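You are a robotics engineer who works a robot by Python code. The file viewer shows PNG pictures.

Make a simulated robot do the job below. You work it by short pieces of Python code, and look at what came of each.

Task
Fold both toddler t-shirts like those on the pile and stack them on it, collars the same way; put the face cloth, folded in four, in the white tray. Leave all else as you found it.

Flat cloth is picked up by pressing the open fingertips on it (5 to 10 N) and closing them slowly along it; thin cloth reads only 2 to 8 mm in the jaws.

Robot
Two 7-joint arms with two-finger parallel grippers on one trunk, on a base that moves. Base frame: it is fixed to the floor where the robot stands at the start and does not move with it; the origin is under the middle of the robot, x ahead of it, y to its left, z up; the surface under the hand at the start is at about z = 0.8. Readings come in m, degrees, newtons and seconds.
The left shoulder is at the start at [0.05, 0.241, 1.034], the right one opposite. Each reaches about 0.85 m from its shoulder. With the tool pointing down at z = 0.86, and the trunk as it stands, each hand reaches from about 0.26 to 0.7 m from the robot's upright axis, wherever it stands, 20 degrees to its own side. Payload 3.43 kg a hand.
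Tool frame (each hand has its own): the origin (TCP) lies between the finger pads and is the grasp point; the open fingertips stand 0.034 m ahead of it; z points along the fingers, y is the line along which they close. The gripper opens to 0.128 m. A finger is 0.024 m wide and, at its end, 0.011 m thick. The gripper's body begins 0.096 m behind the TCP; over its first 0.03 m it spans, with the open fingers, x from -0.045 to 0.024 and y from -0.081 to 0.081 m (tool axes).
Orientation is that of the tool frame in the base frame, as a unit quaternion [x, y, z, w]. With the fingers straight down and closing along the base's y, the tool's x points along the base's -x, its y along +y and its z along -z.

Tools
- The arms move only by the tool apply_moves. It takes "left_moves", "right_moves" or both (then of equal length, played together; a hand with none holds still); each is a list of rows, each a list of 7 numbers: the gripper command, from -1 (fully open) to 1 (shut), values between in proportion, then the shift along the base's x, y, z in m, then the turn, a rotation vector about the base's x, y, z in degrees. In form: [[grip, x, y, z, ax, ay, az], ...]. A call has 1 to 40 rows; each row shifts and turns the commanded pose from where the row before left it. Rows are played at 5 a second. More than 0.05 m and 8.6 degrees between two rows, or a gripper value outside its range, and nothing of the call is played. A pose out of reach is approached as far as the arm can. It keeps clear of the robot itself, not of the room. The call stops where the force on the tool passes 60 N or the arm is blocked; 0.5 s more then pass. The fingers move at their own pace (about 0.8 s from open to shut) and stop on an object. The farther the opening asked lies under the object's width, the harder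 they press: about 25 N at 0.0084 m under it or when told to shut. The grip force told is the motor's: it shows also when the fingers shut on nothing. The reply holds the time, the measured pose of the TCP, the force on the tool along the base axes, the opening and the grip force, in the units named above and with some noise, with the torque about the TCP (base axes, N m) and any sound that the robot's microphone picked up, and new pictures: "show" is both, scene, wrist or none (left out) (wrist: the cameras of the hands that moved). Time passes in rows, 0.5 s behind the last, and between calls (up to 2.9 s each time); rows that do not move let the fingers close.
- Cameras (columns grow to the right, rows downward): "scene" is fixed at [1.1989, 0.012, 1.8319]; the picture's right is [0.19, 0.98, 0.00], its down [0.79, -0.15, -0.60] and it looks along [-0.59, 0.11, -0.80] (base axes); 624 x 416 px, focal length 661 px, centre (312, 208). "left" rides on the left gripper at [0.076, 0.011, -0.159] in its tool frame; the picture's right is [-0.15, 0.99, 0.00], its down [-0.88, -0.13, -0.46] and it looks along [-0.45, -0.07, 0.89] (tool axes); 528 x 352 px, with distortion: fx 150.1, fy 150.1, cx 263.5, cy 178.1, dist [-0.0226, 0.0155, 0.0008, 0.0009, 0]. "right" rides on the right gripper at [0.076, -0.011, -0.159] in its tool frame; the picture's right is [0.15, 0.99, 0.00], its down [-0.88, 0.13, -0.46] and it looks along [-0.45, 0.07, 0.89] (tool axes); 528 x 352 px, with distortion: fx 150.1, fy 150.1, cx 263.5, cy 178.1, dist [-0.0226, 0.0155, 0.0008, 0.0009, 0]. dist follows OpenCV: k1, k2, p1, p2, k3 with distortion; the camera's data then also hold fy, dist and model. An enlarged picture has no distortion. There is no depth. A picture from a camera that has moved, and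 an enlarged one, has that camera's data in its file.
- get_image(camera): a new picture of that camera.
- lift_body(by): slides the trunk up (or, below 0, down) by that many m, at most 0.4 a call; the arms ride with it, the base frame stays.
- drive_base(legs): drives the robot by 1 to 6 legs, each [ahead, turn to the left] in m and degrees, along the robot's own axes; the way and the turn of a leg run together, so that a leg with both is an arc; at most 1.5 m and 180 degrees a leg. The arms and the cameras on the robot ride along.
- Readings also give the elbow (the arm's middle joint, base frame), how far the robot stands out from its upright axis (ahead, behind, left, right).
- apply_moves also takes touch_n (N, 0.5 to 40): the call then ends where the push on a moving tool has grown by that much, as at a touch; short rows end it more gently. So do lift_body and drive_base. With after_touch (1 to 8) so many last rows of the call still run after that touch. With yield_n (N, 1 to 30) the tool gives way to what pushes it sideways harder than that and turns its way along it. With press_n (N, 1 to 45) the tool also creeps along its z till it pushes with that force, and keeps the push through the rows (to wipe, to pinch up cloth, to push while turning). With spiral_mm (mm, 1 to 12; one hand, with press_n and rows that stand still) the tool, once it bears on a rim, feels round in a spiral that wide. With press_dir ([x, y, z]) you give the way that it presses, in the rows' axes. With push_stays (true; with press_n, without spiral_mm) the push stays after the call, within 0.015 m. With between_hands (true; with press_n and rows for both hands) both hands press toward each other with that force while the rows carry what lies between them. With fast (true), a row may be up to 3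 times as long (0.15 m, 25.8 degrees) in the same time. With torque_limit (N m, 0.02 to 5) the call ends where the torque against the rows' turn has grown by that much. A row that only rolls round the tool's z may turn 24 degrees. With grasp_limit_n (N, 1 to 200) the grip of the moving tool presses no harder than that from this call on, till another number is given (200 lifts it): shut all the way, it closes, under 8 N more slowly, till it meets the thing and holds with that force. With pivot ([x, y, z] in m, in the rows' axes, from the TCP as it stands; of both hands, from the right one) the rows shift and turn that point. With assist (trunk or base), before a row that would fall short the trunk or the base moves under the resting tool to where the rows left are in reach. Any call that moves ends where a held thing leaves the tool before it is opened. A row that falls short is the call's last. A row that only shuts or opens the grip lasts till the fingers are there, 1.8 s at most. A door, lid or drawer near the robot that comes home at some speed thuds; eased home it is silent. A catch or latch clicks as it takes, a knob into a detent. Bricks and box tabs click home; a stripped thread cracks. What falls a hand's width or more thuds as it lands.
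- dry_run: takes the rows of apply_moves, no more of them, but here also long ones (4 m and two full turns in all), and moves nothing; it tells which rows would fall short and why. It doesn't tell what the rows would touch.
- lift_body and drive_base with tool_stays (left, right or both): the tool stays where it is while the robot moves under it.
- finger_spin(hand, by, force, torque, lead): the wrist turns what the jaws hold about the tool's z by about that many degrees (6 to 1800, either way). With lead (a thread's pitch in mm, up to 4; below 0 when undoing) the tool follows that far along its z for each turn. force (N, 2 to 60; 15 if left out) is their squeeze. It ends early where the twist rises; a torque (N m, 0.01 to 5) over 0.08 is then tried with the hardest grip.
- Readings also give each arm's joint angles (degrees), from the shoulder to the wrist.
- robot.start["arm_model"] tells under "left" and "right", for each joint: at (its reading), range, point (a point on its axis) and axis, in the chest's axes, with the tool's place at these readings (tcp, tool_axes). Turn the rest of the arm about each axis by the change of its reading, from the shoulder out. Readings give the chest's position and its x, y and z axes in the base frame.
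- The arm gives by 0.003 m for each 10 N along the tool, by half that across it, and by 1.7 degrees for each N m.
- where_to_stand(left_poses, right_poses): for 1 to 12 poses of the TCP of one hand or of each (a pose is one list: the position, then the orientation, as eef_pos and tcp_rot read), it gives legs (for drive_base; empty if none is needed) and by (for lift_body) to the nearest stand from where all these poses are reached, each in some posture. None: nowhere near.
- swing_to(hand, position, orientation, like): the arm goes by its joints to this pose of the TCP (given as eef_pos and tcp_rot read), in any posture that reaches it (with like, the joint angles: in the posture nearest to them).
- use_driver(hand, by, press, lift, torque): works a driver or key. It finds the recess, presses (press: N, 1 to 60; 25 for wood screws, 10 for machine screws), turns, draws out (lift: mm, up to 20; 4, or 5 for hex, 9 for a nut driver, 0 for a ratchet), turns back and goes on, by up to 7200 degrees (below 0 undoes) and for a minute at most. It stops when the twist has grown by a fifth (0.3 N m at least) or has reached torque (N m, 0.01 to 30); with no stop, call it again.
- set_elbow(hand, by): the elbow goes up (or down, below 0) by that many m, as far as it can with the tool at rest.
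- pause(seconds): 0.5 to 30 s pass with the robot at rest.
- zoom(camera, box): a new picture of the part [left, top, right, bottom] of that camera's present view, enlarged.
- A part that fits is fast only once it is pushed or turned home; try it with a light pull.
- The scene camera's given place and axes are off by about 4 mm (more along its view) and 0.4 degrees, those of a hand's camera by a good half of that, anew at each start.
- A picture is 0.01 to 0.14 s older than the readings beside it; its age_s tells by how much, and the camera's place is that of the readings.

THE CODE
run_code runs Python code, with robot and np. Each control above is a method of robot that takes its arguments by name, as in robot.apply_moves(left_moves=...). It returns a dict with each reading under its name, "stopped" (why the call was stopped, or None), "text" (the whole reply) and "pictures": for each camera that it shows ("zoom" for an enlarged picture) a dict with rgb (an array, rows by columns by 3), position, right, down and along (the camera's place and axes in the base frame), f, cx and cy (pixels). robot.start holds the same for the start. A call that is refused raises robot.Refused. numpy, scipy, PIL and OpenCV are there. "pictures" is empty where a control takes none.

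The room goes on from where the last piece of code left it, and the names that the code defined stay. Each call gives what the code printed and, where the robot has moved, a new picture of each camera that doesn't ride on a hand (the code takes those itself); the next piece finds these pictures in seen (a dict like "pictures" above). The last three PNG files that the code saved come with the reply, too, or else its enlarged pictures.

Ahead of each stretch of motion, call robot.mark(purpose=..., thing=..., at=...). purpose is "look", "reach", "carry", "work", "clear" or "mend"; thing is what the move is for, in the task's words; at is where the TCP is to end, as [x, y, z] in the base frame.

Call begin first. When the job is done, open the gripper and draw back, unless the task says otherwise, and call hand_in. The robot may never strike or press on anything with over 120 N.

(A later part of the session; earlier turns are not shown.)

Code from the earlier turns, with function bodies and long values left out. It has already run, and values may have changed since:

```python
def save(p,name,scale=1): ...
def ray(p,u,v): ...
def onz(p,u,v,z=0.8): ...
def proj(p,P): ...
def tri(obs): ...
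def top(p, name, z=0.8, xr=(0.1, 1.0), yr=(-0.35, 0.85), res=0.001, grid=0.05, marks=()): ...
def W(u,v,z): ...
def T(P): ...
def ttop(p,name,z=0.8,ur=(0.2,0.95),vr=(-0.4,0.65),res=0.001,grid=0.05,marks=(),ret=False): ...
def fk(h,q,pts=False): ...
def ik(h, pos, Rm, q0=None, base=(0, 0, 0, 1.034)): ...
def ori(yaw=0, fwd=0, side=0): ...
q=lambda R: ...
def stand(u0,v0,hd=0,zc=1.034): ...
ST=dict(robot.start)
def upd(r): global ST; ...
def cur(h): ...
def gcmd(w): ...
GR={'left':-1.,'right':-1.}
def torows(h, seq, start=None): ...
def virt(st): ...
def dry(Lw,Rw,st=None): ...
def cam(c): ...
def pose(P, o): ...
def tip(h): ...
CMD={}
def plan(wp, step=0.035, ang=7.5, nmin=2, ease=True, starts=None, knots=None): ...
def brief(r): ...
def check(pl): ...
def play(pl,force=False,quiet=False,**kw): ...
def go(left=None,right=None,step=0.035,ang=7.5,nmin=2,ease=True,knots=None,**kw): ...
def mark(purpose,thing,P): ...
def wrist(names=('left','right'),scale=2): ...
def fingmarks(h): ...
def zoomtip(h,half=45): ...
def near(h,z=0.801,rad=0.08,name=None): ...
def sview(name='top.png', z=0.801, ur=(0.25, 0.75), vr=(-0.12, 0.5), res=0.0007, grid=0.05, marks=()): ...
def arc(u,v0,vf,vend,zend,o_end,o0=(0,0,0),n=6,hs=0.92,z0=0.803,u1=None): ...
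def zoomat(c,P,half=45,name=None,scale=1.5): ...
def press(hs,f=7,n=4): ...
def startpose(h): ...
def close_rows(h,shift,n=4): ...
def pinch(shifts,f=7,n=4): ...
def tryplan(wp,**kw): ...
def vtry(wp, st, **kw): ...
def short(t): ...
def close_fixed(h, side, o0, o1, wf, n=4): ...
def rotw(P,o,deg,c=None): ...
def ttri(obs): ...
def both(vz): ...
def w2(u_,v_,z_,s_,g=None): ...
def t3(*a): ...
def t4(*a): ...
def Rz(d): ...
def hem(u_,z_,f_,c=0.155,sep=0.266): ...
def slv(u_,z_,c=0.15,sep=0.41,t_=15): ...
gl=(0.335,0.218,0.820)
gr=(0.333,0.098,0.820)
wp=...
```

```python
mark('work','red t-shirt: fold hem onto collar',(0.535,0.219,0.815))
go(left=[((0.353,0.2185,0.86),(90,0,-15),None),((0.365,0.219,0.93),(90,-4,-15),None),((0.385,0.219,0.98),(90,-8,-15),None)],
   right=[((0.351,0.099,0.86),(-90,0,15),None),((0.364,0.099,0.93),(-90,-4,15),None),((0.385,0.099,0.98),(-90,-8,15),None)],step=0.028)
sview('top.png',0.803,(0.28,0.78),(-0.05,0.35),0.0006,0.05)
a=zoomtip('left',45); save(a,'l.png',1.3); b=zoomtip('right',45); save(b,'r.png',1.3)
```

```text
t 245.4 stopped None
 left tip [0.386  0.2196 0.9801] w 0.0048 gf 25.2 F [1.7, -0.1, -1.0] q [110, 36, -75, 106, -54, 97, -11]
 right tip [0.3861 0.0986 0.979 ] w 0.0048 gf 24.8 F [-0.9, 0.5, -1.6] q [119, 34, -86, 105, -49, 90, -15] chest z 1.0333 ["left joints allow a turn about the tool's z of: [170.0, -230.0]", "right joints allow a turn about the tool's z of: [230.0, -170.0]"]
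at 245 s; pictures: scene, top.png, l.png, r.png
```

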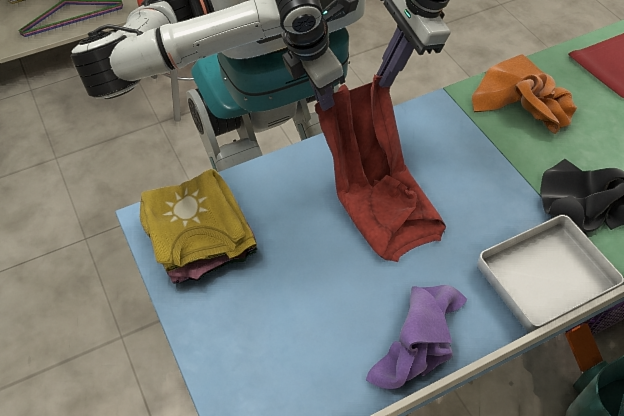

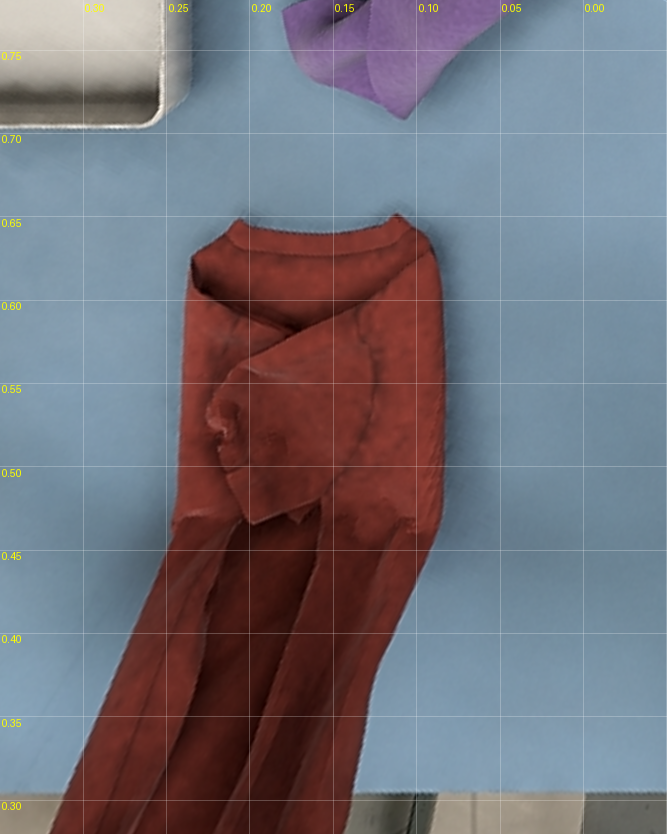

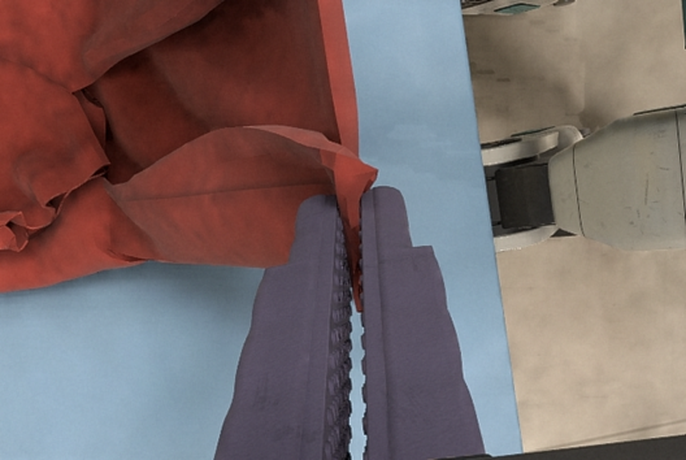

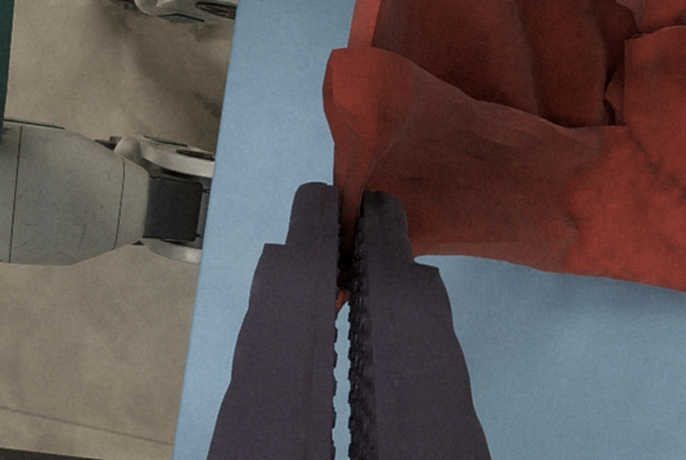

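```python
for ue,fw in[(0.61,-25),(0.61,-15),(0.61,-8),(0.57,-25),(0.57,-18),(0.55,-28)]:
    wp={'left':[((0.47,0.219,0.97),(90,-12,-15),None),((ue,0.219,0.82),(90,fw,-15),None),((ue+0.045,0.219,0.84),(90,fw+5,-15),None)],
    'right':[((0.47,0.099,0.97),(-90,-12,15),None),((ue,0.099,0.82),(-90,fw,15),None),((ue+0.045,0.099,0.84),(-90,fw+5,15),None)]}
    print(ue,fw,short(tryplan(wp)))
ttop(cam('left'),'l.png',0.803,(0.35,0.72),(0.02,0.30),0.0005,0.02)
ttop(cam('right'),'r.png',0.803,(0.35,0.72),(0.02,0.30),0.0005,0.02)
```

```text
0.61 -25 left hand would fall short: row 9, 10, 11, 12 (row 9: the arm is stretched; short by 0.004 m and 0.0 degrees; no clear posture reaches the last pose from here; it does with the base 0.1 m ahead and 0.0 to the left; it does with the tool turned by [8.0, -28.0, 8.0] degrees about the base axes)
right hand would fall short: row 9, 10, 11, 12 (row 9: joint 4 at its end ; short by 0.009 m and 1.0 degrees; no clear posture reaches the last pose from here; it does with the base 0.2 m ahead and 0.0 to the left; it does with the tool turned by [24.0, -12.0, -13.0] degrees about the base axes) n=12
0.61 -15 left hand would fall short: row 12 (row 12: the arm is stretched; short by 0.013 m and 1.0 degrees; no clear posture reaches the last pose from here; it does with the base 0.1 m ahead and 0.0 to the left; it does with the tool turned by [4.0, -14.0, 4.0] degrees about the base axes)
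right hand would fall short: row 11, 12 (row 11: the arm is stretched; short by 0.007 m and 1.0 degrees; no clear posture reaches the last pose from here; it does with the base 0.1 m ahead and 0.0 to the left; it does with the tool turned by [4.0, -14.0, -4.0] degrees about the base axes) n=12
0.61 -8 every row is in reach n=12
0.57 -25 left hand would fall short: row 10, 11 (row 10: the arm is stretched; short by 0.007 m and 1.0 degrees; no clear posture reaches the last pose from here; it does with the base 0.1 m ahead and 0.0 to the left; it does with the tool turned by [4.0, -14.0, 4.0] degrees about the base axes)
right hand would fall short: row 10, 11 (row 10: the arm is stretched; short by 0.015 m and 1.0 degrees; no clear posture reaches the last pose from here; it does with the base 0.1 m ahead and 0.0 to the left; it does with the tool turned by [24.0, -12.0, -13.0] degrees about the base axes) n=11
0.57 -18 every row is in reach n=11
0.55 -28 left hand would fall short: row 11 (row 11: joint 4, 6 at its end ; short by 0.009 m and 1.0 degrees; no clear posture reaches the last pose from here; it does with the base 0.1 m ahead and 0.0 to the left; it does with the tool turned by [4.0, -14.0, 4.0] degrees about the base axes)
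right hand would fall short: row 11 (row 11: the arm is stretched; short by 0.016 m and 1.0 degrees; no clear posture reaches the last pose from here; it does with the base 0.1 m ahead and 0.0 to the left; it does with the tool turned by [4.0, -14.0, -4.0] degrees about the base axes) n=11
at 245 s; pictures: scene, l.png, r.png
```

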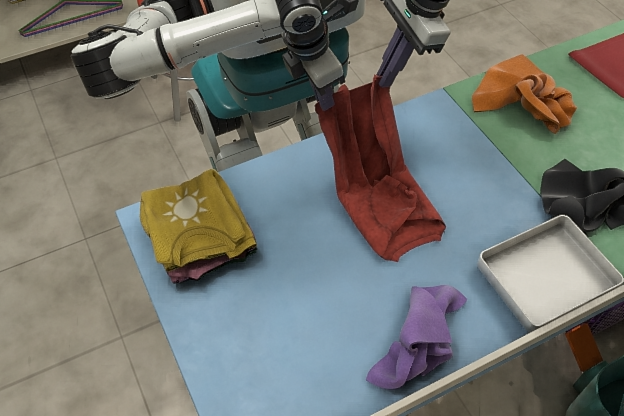

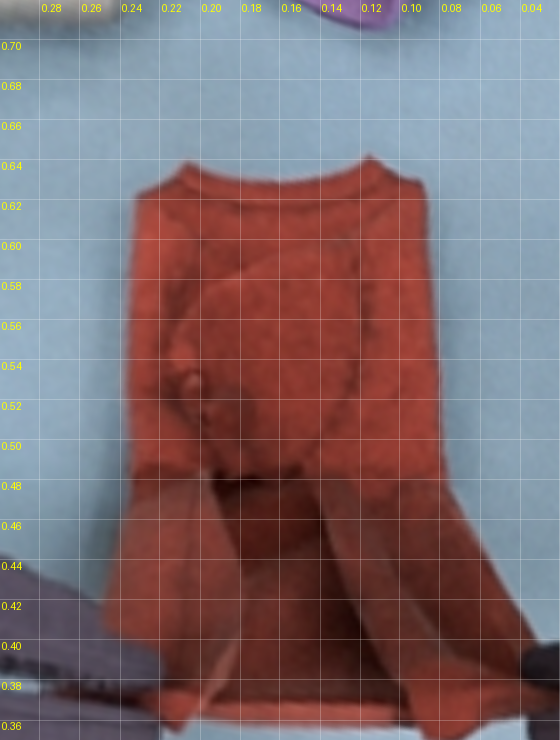

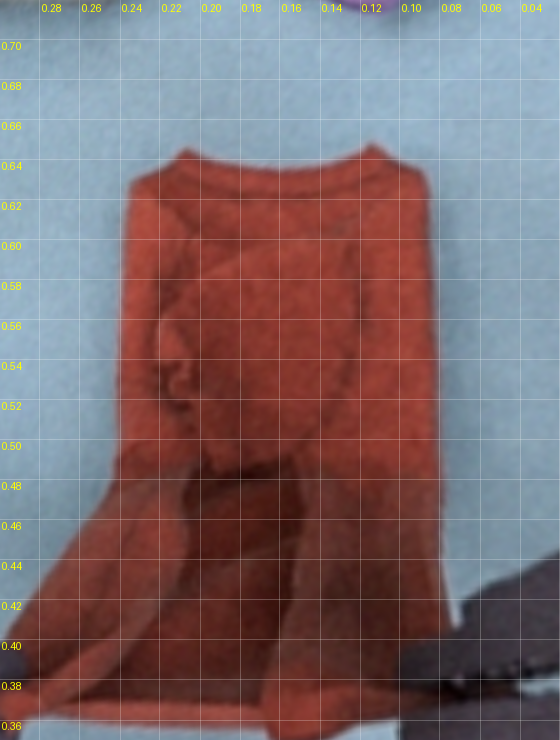

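```python
pts=[(0.385,1.026,-8),(0.412,0.985,-12),(0.47,0.945,-17),(0.515,0.895,-22)]
go(left=[((u,0.219,z),(90,f,-15),None) for u,z,f in pts],right=[((u,0.099,z),(-90,f,15),None) for u,z,f in pts],step=0.026)
sview('top.png',0.803,(0.32,0.70),(0.0,0.32),0.0005,0.02)
ttop(zoomat('left',(0.52,0.16,0.803),80),'l.png',0.803,(0.35,0.68),(0.02,0.30),0.0005,0.02)
ttop(zoomat('right',(0.52,0.16,0.803),80),'r.png',0.803,(0.35,0.68),(0.02,0.30),0.0005,0.02)
```

```text
t 248.1 stopped None
 left tip [0.5155 0.2205 0.8941] w 0.0048 gf 25.3 F [0.8, -1.0, 0.3] q [97, 19, -82, 63, -62, 107, -42]
 right tip [0.5158 0.0985 0.8936] w 0.0048 gf 25.0 F [-0.7, 0.4, 0.4] q [102, 17, -92, 61, -54, 102, -44] chest z 1.0336 ["left joints allow a turn about the tool's z of: [130.0, -240.0]", "right joints allow a turn about the tool's z of: [240.0, -130.0]"]
at 248 s; pictures: scene, top.png, l.png, r.png
```

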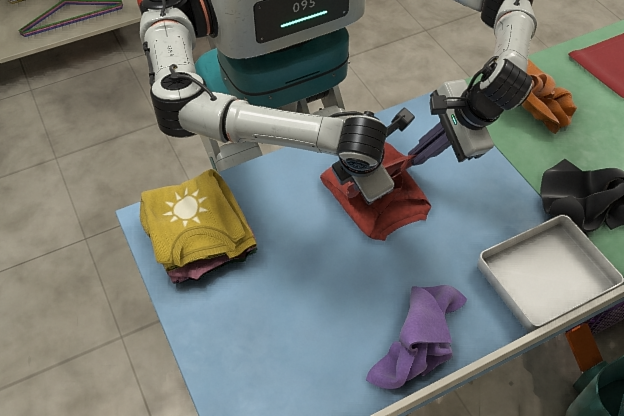

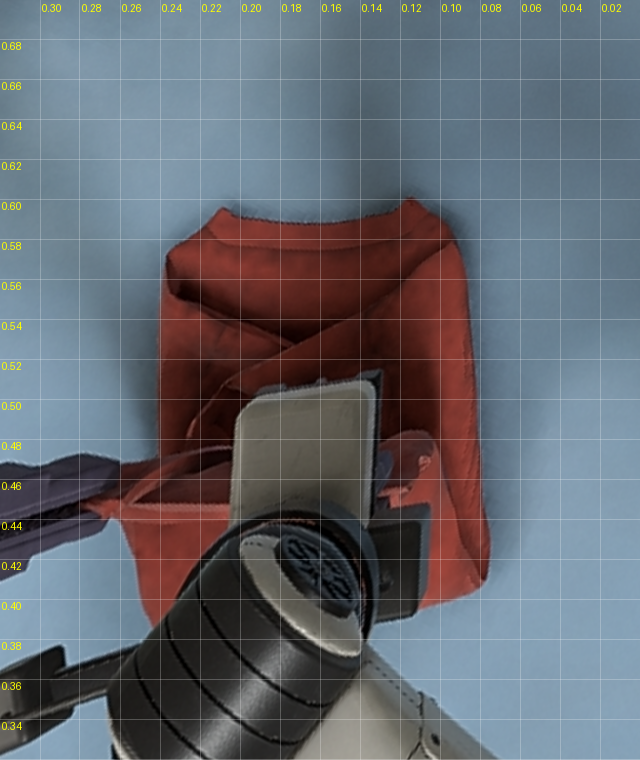

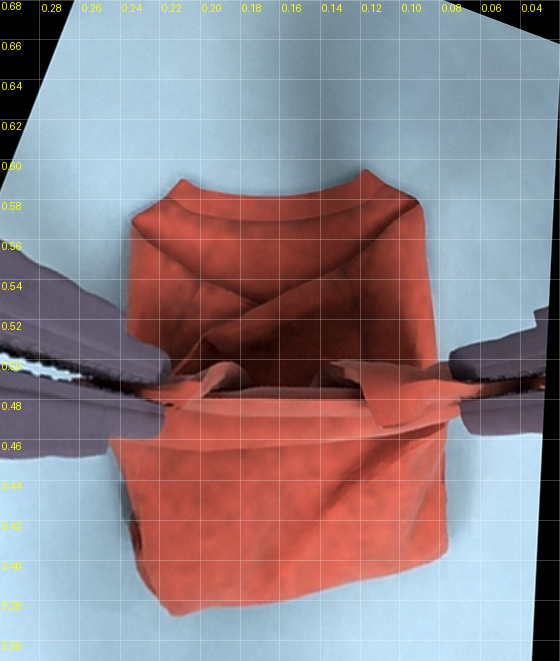

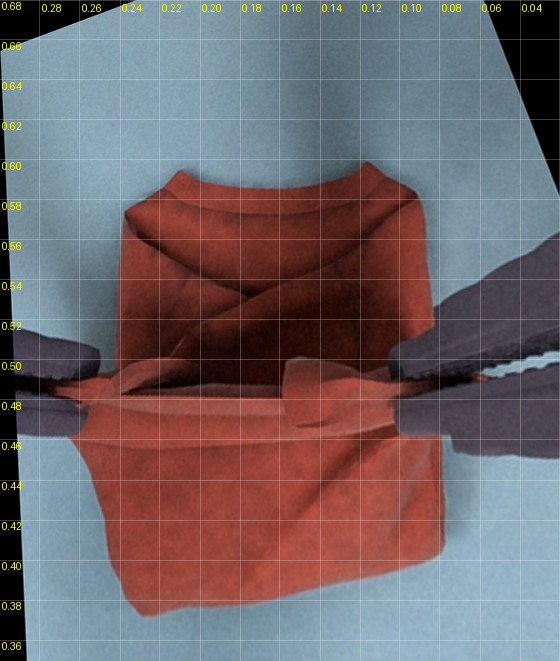

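```python
pts=[(0.548,0.852,-23),(0.562,0.822,-22)]
wp=dict(left=[((u,0.222,z),(90,f,-15),None) for u,z,f in pts],right=[((u,0.102,z),(-90,f,15),None) for u,z,f in pts])
print(short(tryplan(wp)))
go(**wp,step=0.022)
ttop(zoomat('left',(0.50,0.16,0.803),90),'l.png',0.81,(0.35,0.65),(0.02,0.30),0.0005,0.02)
ttop(zoomat('right',(0.50,0.16,0.803),90),'r.png',0.81,(0.35,0.65),(0.02,0.30),0.0005,0.02)
zoomat('scene',(0.52,0.16,0.81),50,'s.png',1.6)
```

```text
every row is in reach n=3
t 249.7 stopped None
 left tip [0.5632 0.2225 0.8217] w 0.0048 gf 25.2 F [1.1, -1.7, 0.3] q [91, 12, -85, 45, -68, 104, -55]
 right tip [0.5631 0.1011 0.8206] w 0.0048 gf 24.7 F [-2.6, 2.0, 1.8] q [95, 8, -95, 42, -59, 101, -57] chest z 1.0336 ["left joints allow a turn about the tool's z of: [110.0, -230.0]", "right joints allow a turn about the tool's z of: [240.0, -120.0]"]
at 250 s; pictures: scene, l.png, r.png, s.png
```

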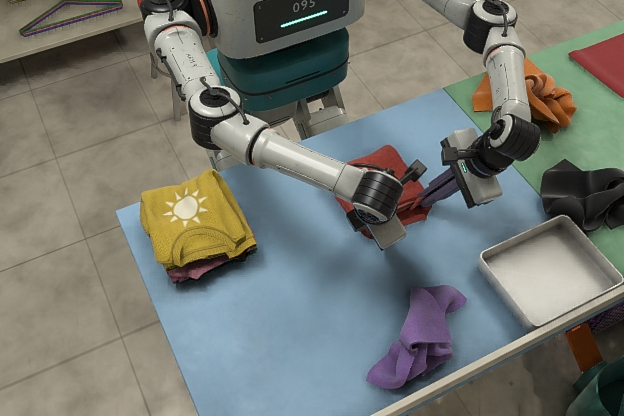

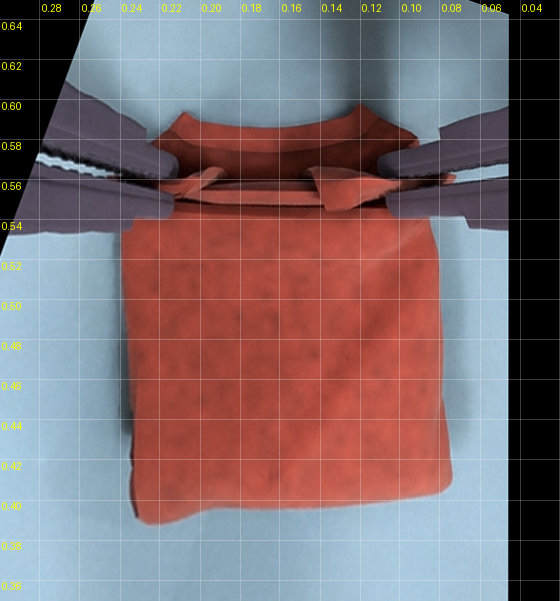

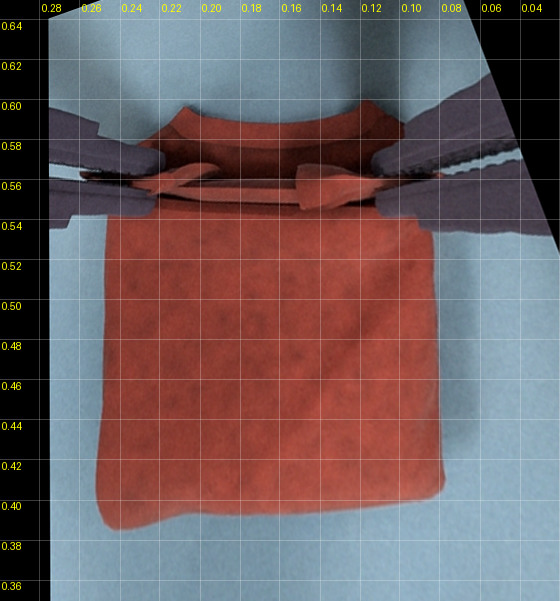

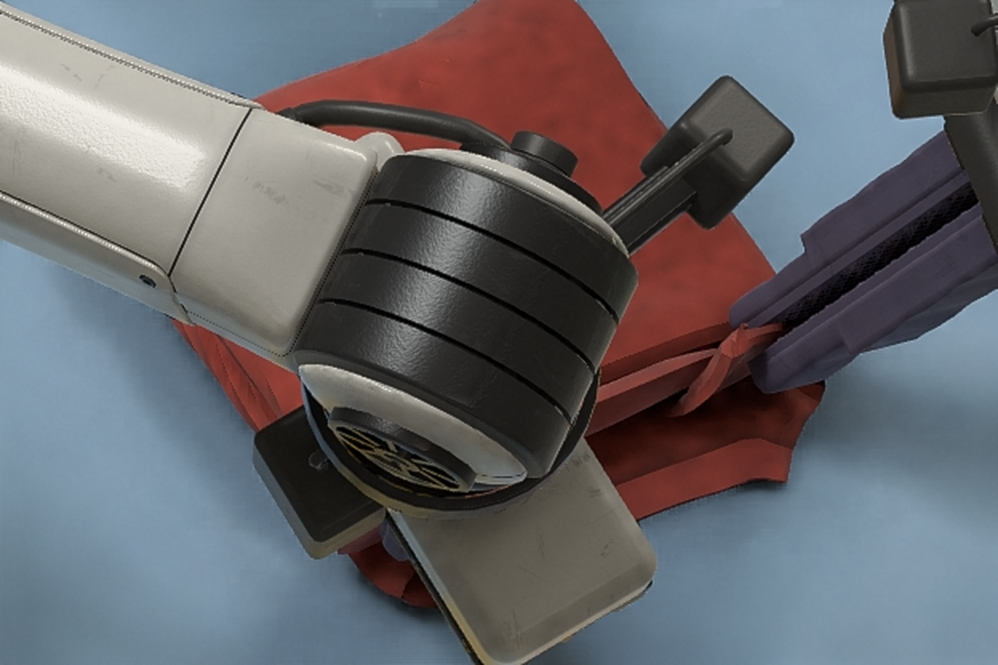

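```python
mark('clear','red t-shirt',(0.612,0.222,0.86))
go(left=[((0.565,0.222,0.826),(90,-22,-15),0.018)],right=[((0.565,0.102,0.826),(-90,-22,15),0.018)],nmin=3,quiet=True)
pts=[(0.59,0.829,-17),(0.612,0.84,-11),(0.615,0.865,-7)]
wp=dict(left=[((u,0.222,z),(90,f,-15),None) for u,z,f in pts],right=[((u,0.102,z),(-90,f,15),None) for u,z,f in pts])
go(**wp,step=0.018)
ttop(zoomat('left',(0.52,0.16,0.803),90),'l.png',0.81,(0.35,0.65),(0.02,0.30),0.0005,0.02)
ttop(zoomat('right',(0.52,0.16,0.803),90),'r.png',0.81,(0.35,0.65),(0.02,0.30),0.0005,0.02)
zoomat('scene',(0.52,0.16,0.81),50,'s.png',1.6)
```

```text
t 252.3 stopped None
 left tip [0.6162 0.2236 0.8637] w 0.0176 gf 0.0 F [2.1, -1.2, -1.8] q [97, 14, -84, 50, -73, 97, -52]
 right tip [0.6151 0.1027 0.865 ] w 0.0176 gf 0.0 F [-0.1, 0.9, -0.6] q [102, 12, -96, 49, -63, 91, -53] chest z 1.0342 ["left joints allow a turn about the tool's z of: [120.0, -230.0]", "right joints allow a turn about the tool's z of: [240.0, -120.0]"]
at 252 s; pictures: scene, l.png, r.png, s.png
```

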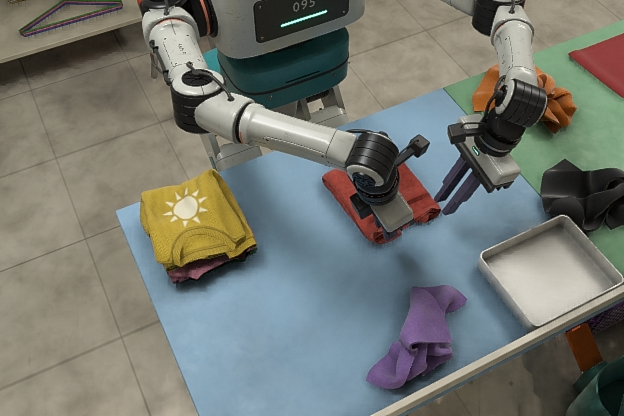

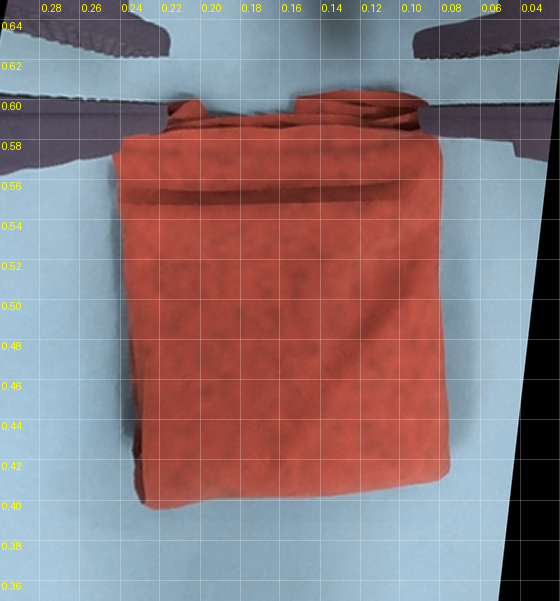

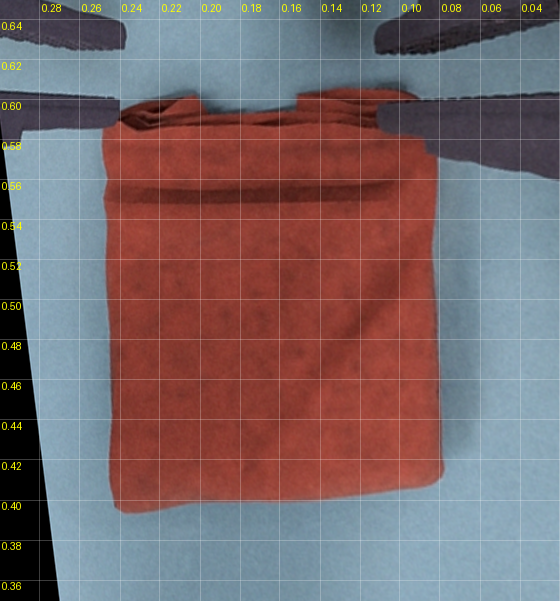

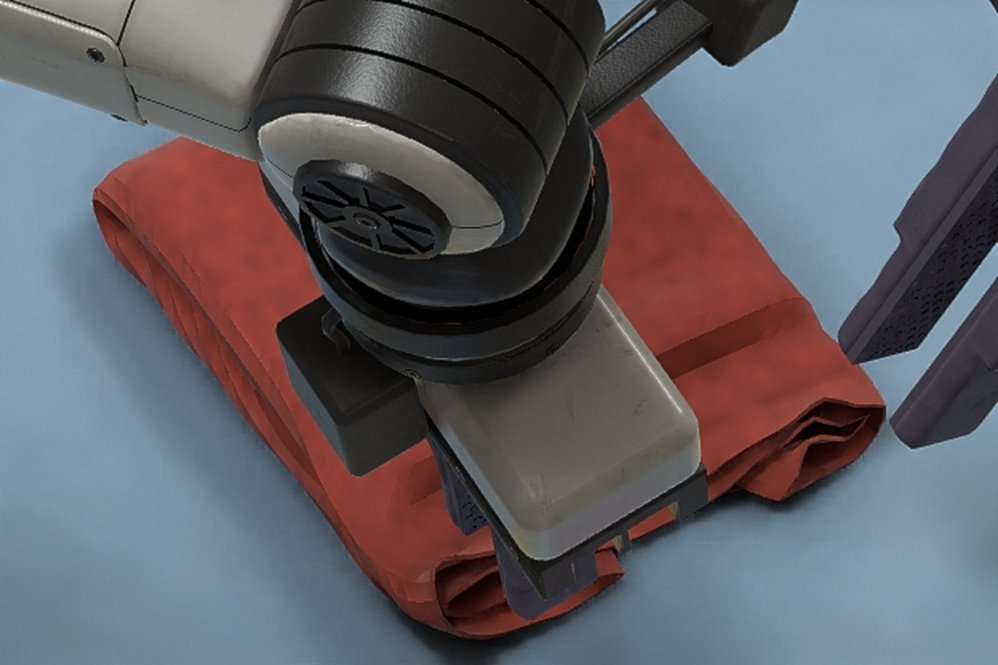

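```python
wp={'left':[((0.57,0.29,0.885),(90,0,-17),0.03),((0.49,0.34,0.885),(90,6,-20),0.04),((0.44,0.34,0.88),(90,10,-20),0.044)],
    'right':[((0.575,0.125,0.875),(-75,-3,8),0.07),((0.497,0.158,0.858),(-47,0,0),0.11),((0.493,0.16,0.818),(-45,0,0),0.11)]}
print(short(tryplan(wp)))
mark('reach','red t-shirt packet, to turn it',(0.493,0.16,0.81))
go(**wp,step=0.03)
r=press(['right'],4.5,5); print(r['right_ft_torque'])
zoomat('scene',(0.50,0.16,0.81),50,'s.png',1.6)
ttop(zoomat('left',(0.50,0.16,0.803),90),'l.png',0.81,(0.35,0.65),(0.02,0.30),0.0005,0.02)
```

```text
every row is in reach n=9
t 254.8 stopped None
 left tip [0.4398 0.3394 0.8802] w 0.0426 gf 0.1 F [2.3, -1.8, 1.0] q [98, 68, -79, 126, -75, 81, -28]
 right tip [0.4924 0.1607 0.8185] w 0.1101 gf 0.1 F [0.0, 1.2, 0.7] q [105, 10, -100, 86, -74, 84, -60] chest z 1.0346 ["left joints allow a turn about the tool's z of: [140.0, -200.0]", "right joints allow a turn about the tool's z of: [260.0, -110.0]"]
t 256.2 stopped None
 left tip [0.4397 0.3393 0.8807] w 0.0426 gf 0.1 F [2.0, -1.1, 1.2] q [98, 68, -78, 126, -75, 81, -28]
 right tip [0.4929 0.1603 0.8114] w 0.1101 gf 0.1 F [0.1, 1.6, 2.0] q [105, 10, -100, 87, -75, 84, -60] chest z 1.0345 ["right joints allow a turn about the tool's z of: [260.0, -110.0]"]
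[-0.24, -0.01, -0.01]
at 256 s; pictures: scene, s.png, l.png
```

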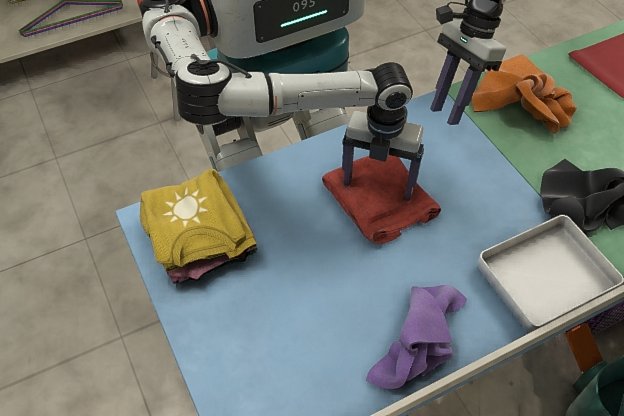

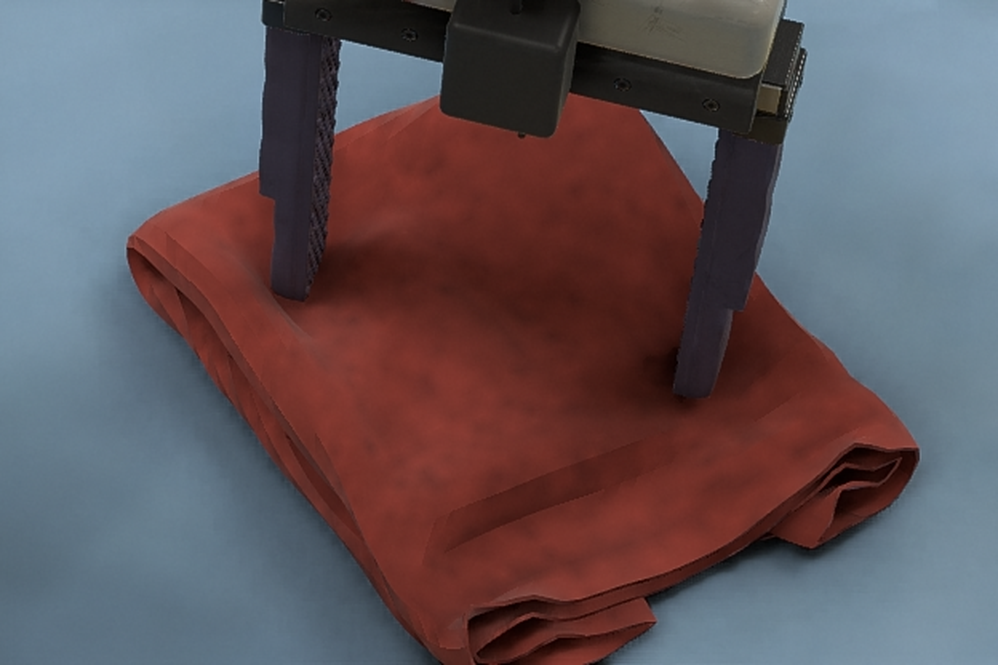

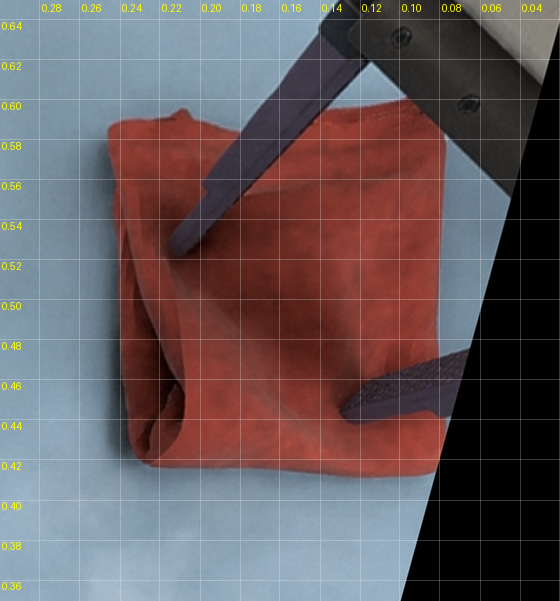

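```python
mark('work','red t-shirt packet: turn it so the collar will match the pile',(0.493,0.16,0.81))
g=GR['right']
rows=[[g,0,0,0,0,0,0]]*2+[[g,0,0,0,0,0,-a] for a in(5,10,14,14,14,14,12,7)]
r=upd(robot.apply_moves(right_moves=rows,press_n=5)); CMD.pop('right',None); brief(r); print(r['right_ft_torque'])
zoomat('scene',(0.50,0.16,0.81),50,'s.png',1.6)
ttop(zoomat('left',(0.50,0.16,0.803),100),'l.png',0.81,(0.35,0.65),(0.02,0.30),0.0005,0.02)
```

```text
t 258.7 stopped None
 left tip [0.4396 0.3391 0.8807] w 0.0426 gf 0.1 F [2.0, -1.1, 1.2] q [98, 68, -78, 126, -75, 81, -28]
 right tip [0.4928 0.1603 0.8097] w 0.1098 gf 0.0 F [0.4, 1.8, 4.5] q [109, 9, -106, 87, -70, 79, 29] chest z 1.0345 ["right joints allow a turn about the tool's z of: [170.0, -200.0]"]
[-0.32, 0.28, -0.04]
at 259 s; pictures: scene, s.png, l.png
```

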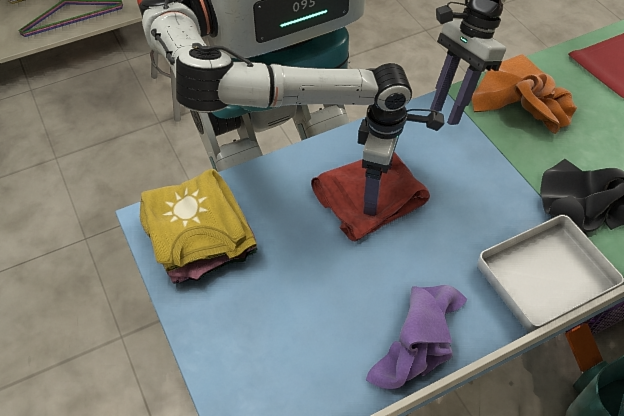

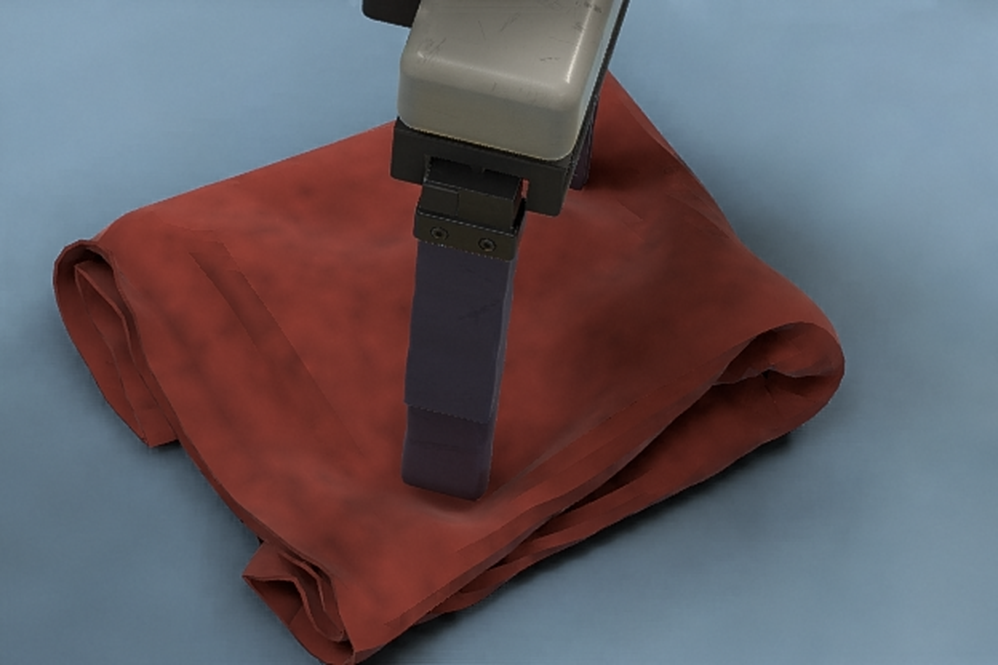

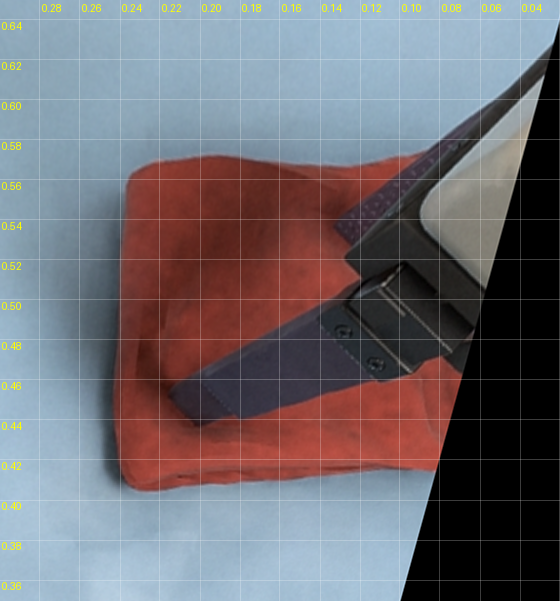

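```python
rows=[[g,0,0,0,0,0,-a] for a in(6,11,14,14,14,14,11,6)]
r=upd(robot.apply_moves(right_moves=rows,press_n=5)); CMD.pop('right',None); brief(r)
sview('top.png',0.808,(0.34,0.64),(0.02,0.30),0.0005,0.02)
ttop(zoomat('left',(0.48,0.16,0.803),100),'l.png',0.805,(0.34,0.64),(0.02,0.30),0.0005,0.02)
zoomat('left',(0.41,0.17,0.81),50,'l2.png',1.6)
```

```text
t 260.9 stopped None
 left tip [0.4395 0.3393 0.8807] w 0.0426 gf 0.0 F [2.0, -1.0, 1.2] q [98, 68, -78, 126, -75, 81, -28]
 right tip [0.4935 0.1606 0.8095] w 0.1098 gf 0.0 F [-1.3, -0.3, 6.1] q [115, 6, -114, 87, -63, 73, 116] chest z 1.0345 ["right joints allow a turn about the tool's z of: [80.0, -290.0]"]
at 261 s; pictures: scene, top.png, l.png, l2.png
```

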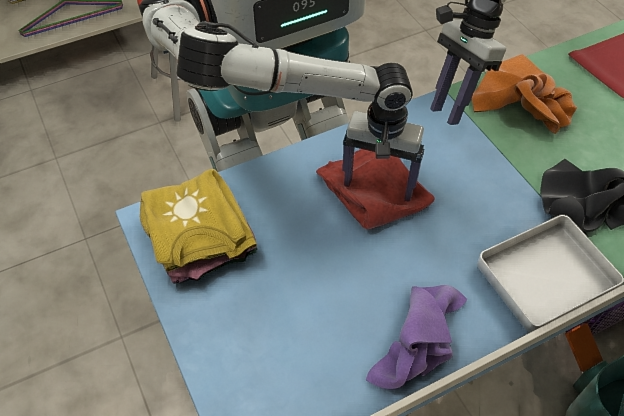

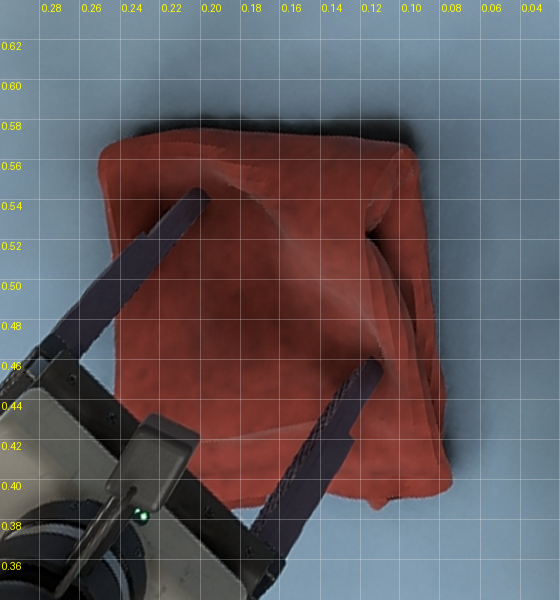

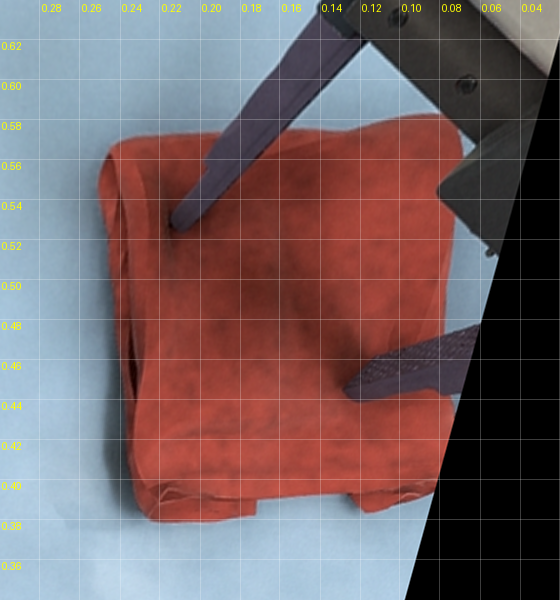

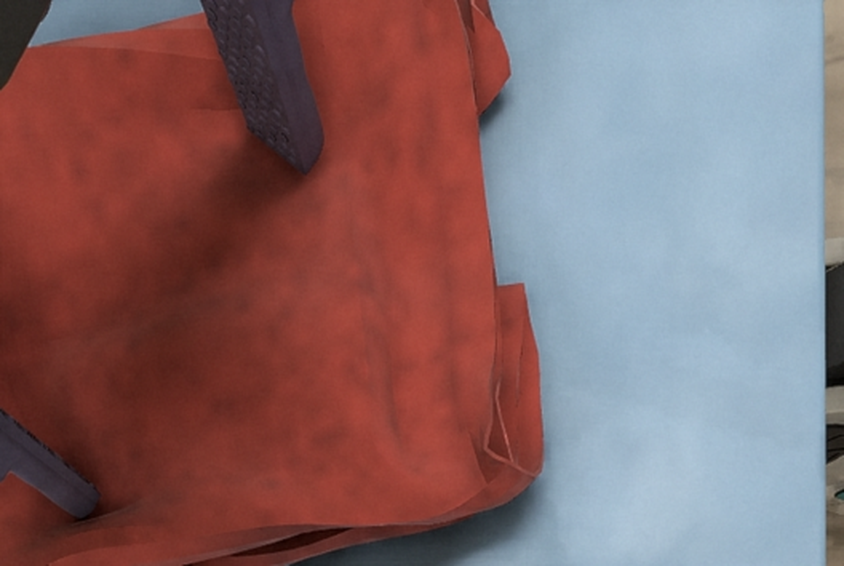

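```python
wp={'left':[((0.43,0.32,0.878),(91,9,-19),0.048),((0.405,0.24,0.858),(93,8,-15),0.052),((0.402,0.214,0.836),(93,8,-14),0.052)],
    'right':[((0.49,0.158,0.858),(-226,0,0),0.11),((0.43,0.105,0.862),(-260,7,3),0.06),((0.405,0.096,0.836),(-267,8,3),0.05)]}
print(short(tryplan(wp)))
mark('reach','red t-shirt packet, open end',(0.402,0.214,0.805))
go(**wp,step=0.03)
near('left',0.805,0.06); near('right',0.805,0.06)
sview('top.png',0.808,(0.34,0.64),(0.02,0.30),0.0005,0.02)
```

```text
every row is in reach n=9
t 263.3 stopped None
 left tip [0.4018 0.213  0.8365] w 0.0518 gf 0.0 F [1.1, -0.8, -0.1] q [99, 40, -86, 130, -87, 79, 4]
 right tip [0.4049 0.0955 0.8362] w 0.0496 gf 0.1 F [-0.9, 0.9, 0.9] q [138, 19, -123, 123, -64, 55, 173] chest z 1.0346 ["left joints allow a turn about the tool's z of: [170.0, -170.0]", "right joints allow a turn about the tool's z of: [40.0, -350.0]"]
at 263 s; pictures: scene, left_near.png, right_near.png, top.png
```

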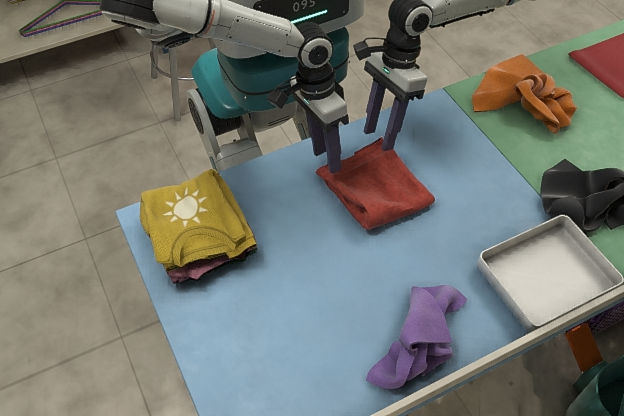

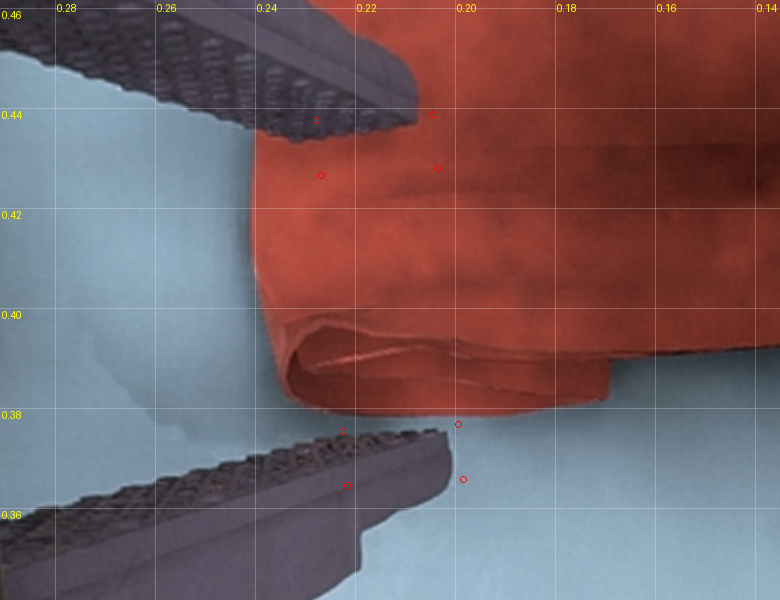

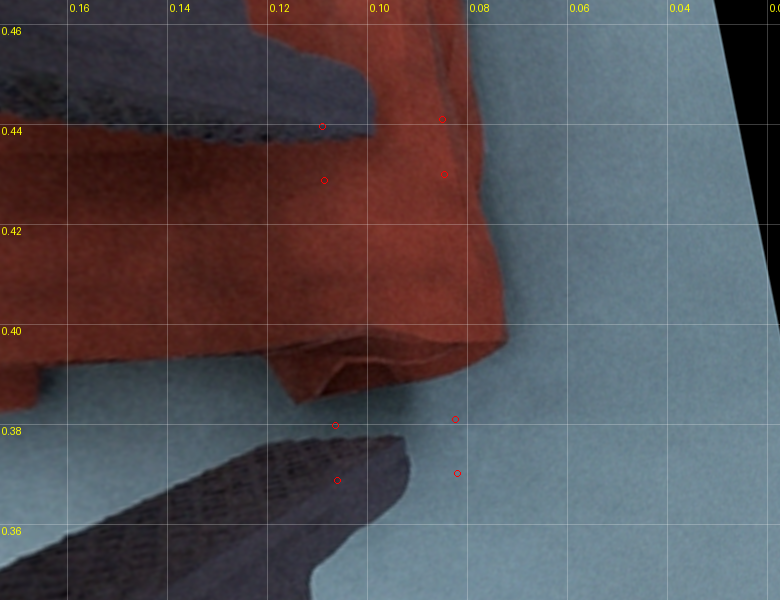

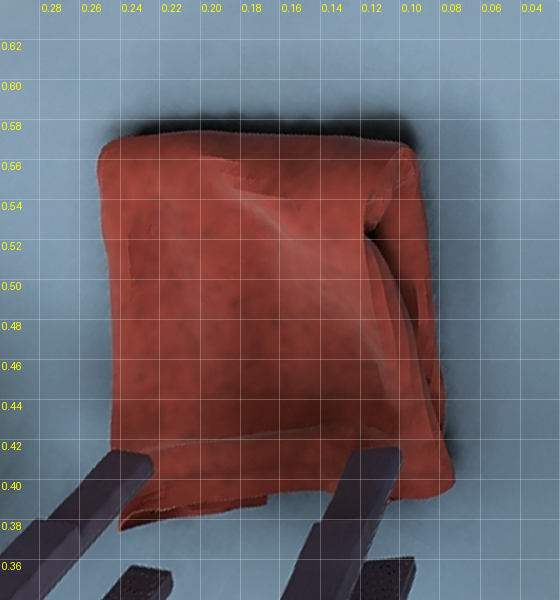

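```python
go(left=[((0.4025,0.216,0.809),(93,8,-14),None)],right=[((0.406,0.097,0.808),(-267,8,3),None)],quiet=True,step=0.015)
press(['left','right'],6,4)
rl=close_fixed('left',-1,(93,8,-14),(93,17,-14),0.009,n=5); rr=close_fixed('right',-1,(-267,8,3),(-267,17,3),0.009,n=5)
print(np.round(rl,4))
r=upd(robot.apply_moves(left_moves=rl,right_moves=rr,press_n=6)); GR['left']=GR['right']=1.; CMD.clear(); brief(r)
a=zoomtip('left',45); save(a,'l.png',1.3); b=zoomtip('right',45); save(b,'r.png',1.3)
zoomat('scene',(0.46,0.16,0.81),50,'s.png',1.6)
```

```text
t 265.2 stopped None
 left tip [0.4023 0.2148 0.8075] w 0.0518 gf 0.1 F [-0.3, -0.7, 5.7] q [96, 41, -89, 130, -92, 77, 4]
 right tip [0.4054 0.0966 0.8058] w 0.0499 gf 0.1 F [-1.0, 0.7, 2.4] q [140, 14, -130, 124, -64, 45, 173] chest z 1.0337 ["left joints allow a turn about the tool's z of: [170.0, -160.0]", "right joints allow a turn about the tool's z of: [30.0, -350.0]"]
[[ 3.1030e-01  4.6000e-03  1.6000e-03  0.0000e+00  4.3080e-01 -1.5024e+00
   3.8970e-01]
 [ 4.3000e-01  2.7000e-03  1.0000e-03 -0.0000e+00  4.3080e-01 -1.5024e+00
   3.8970e-01]
 [ 5.4970e-01  2.7000e-03  1.0000e-03  2.0000e-04  4.3080e-01 -1.5024e+00
   3.8970e-01]
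 [ 6.6940e-01  2.7000e-03  1.1000e-03  3.0000e-04  4.3080e-01 -1.5024e+00
   3.8970e-01]
 [ 7.8910e-01  2.6000e-03  1.1000e-03  5.0000e-04  4.3080e-01 -1.5024e+00
   3.8970e-01]
 [ 1.0000e+00 -1.1000e-03 -5.0000e-04 -4.0000e-04  2.5310e-01 -8.8260e-01
   2.2890e-01]
 [ 1.0000e+00  9.0000e-04  4.0000e-04  3.0000e-04  0.0000e+00  0.0000e+00
   0.0000e+00]]
t 267.0 stopped None
 left tip [0.4242 0.2156 0.8098] w 0.0080 gf 11.7 F [-0.2, -2.9, 6.7] q [96, 41, -90, 134, -103, 77, 10]
 right tip [0.4263 0.0974 0.8064] w 0.0067 gf 12.1 F [-0.3, 1.6, 3.5] q [154, -2, -142, 128, -58, 24, 174] chest z 1.0337 ["left joints allow a turn about the tool's z of: [180.0, -170.0]", "right joints allow a turn about the tool's z of: [10.0, -360.0]"]
at 267 s; pictures: scene, l.png, r.png, s.png
```

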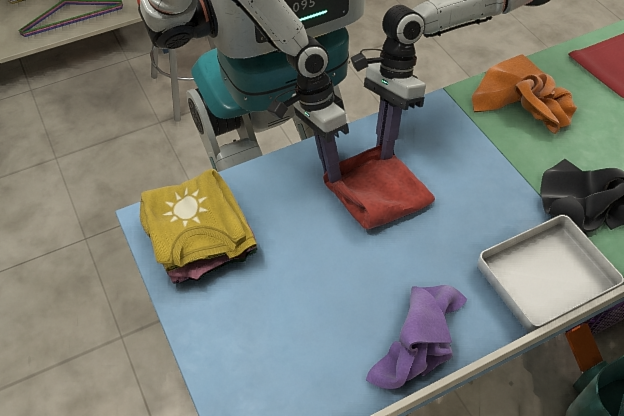

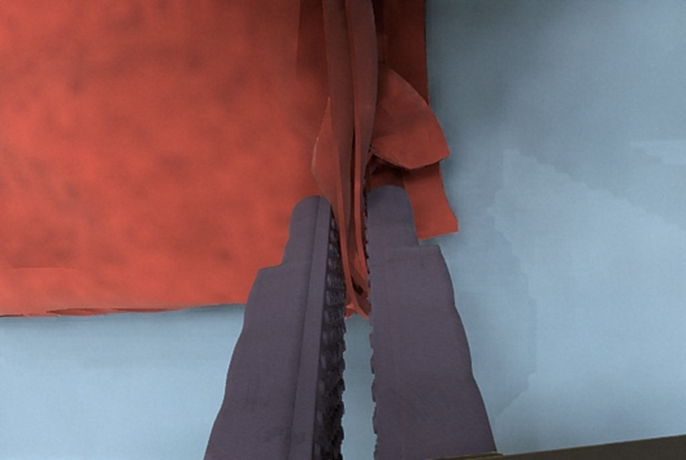

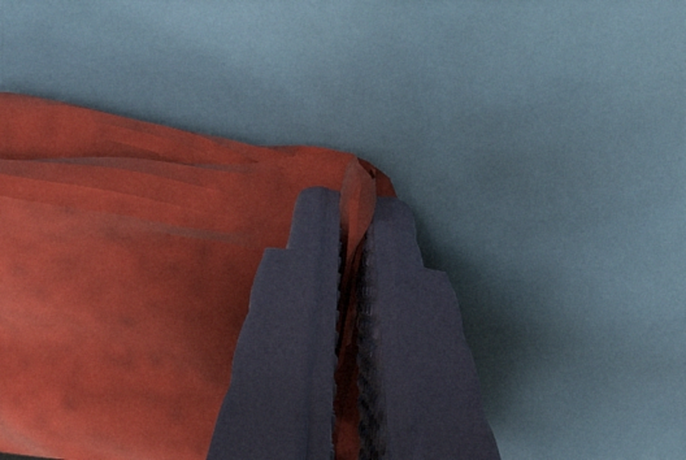

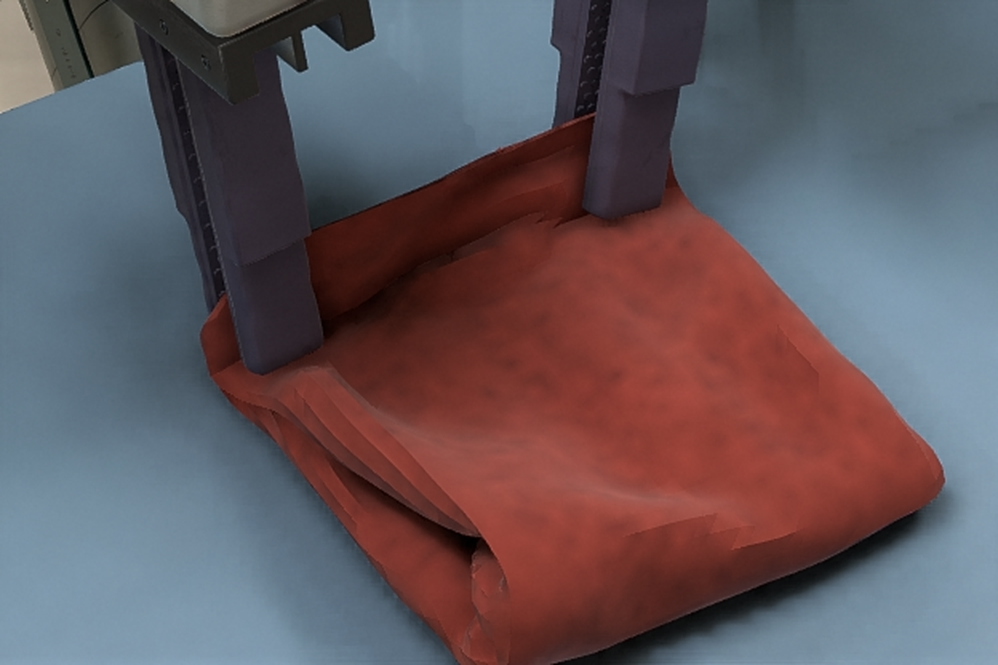

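```python
zoomat('left',(0.41,0.12,0.81),40,'l.png',1.6)
zoomat('left',(0.41,0.20,0.81),30,'l2.png',1.6)
zoomat('right',(0.41,0.12,0.81),45,'r.png',1.6)
print(ST['left_gripper_width'],ST['right_gripper_width'])
```

```text
0.008 0.0067
at 267 s; pictures: l.png, l2.png, r.png
```

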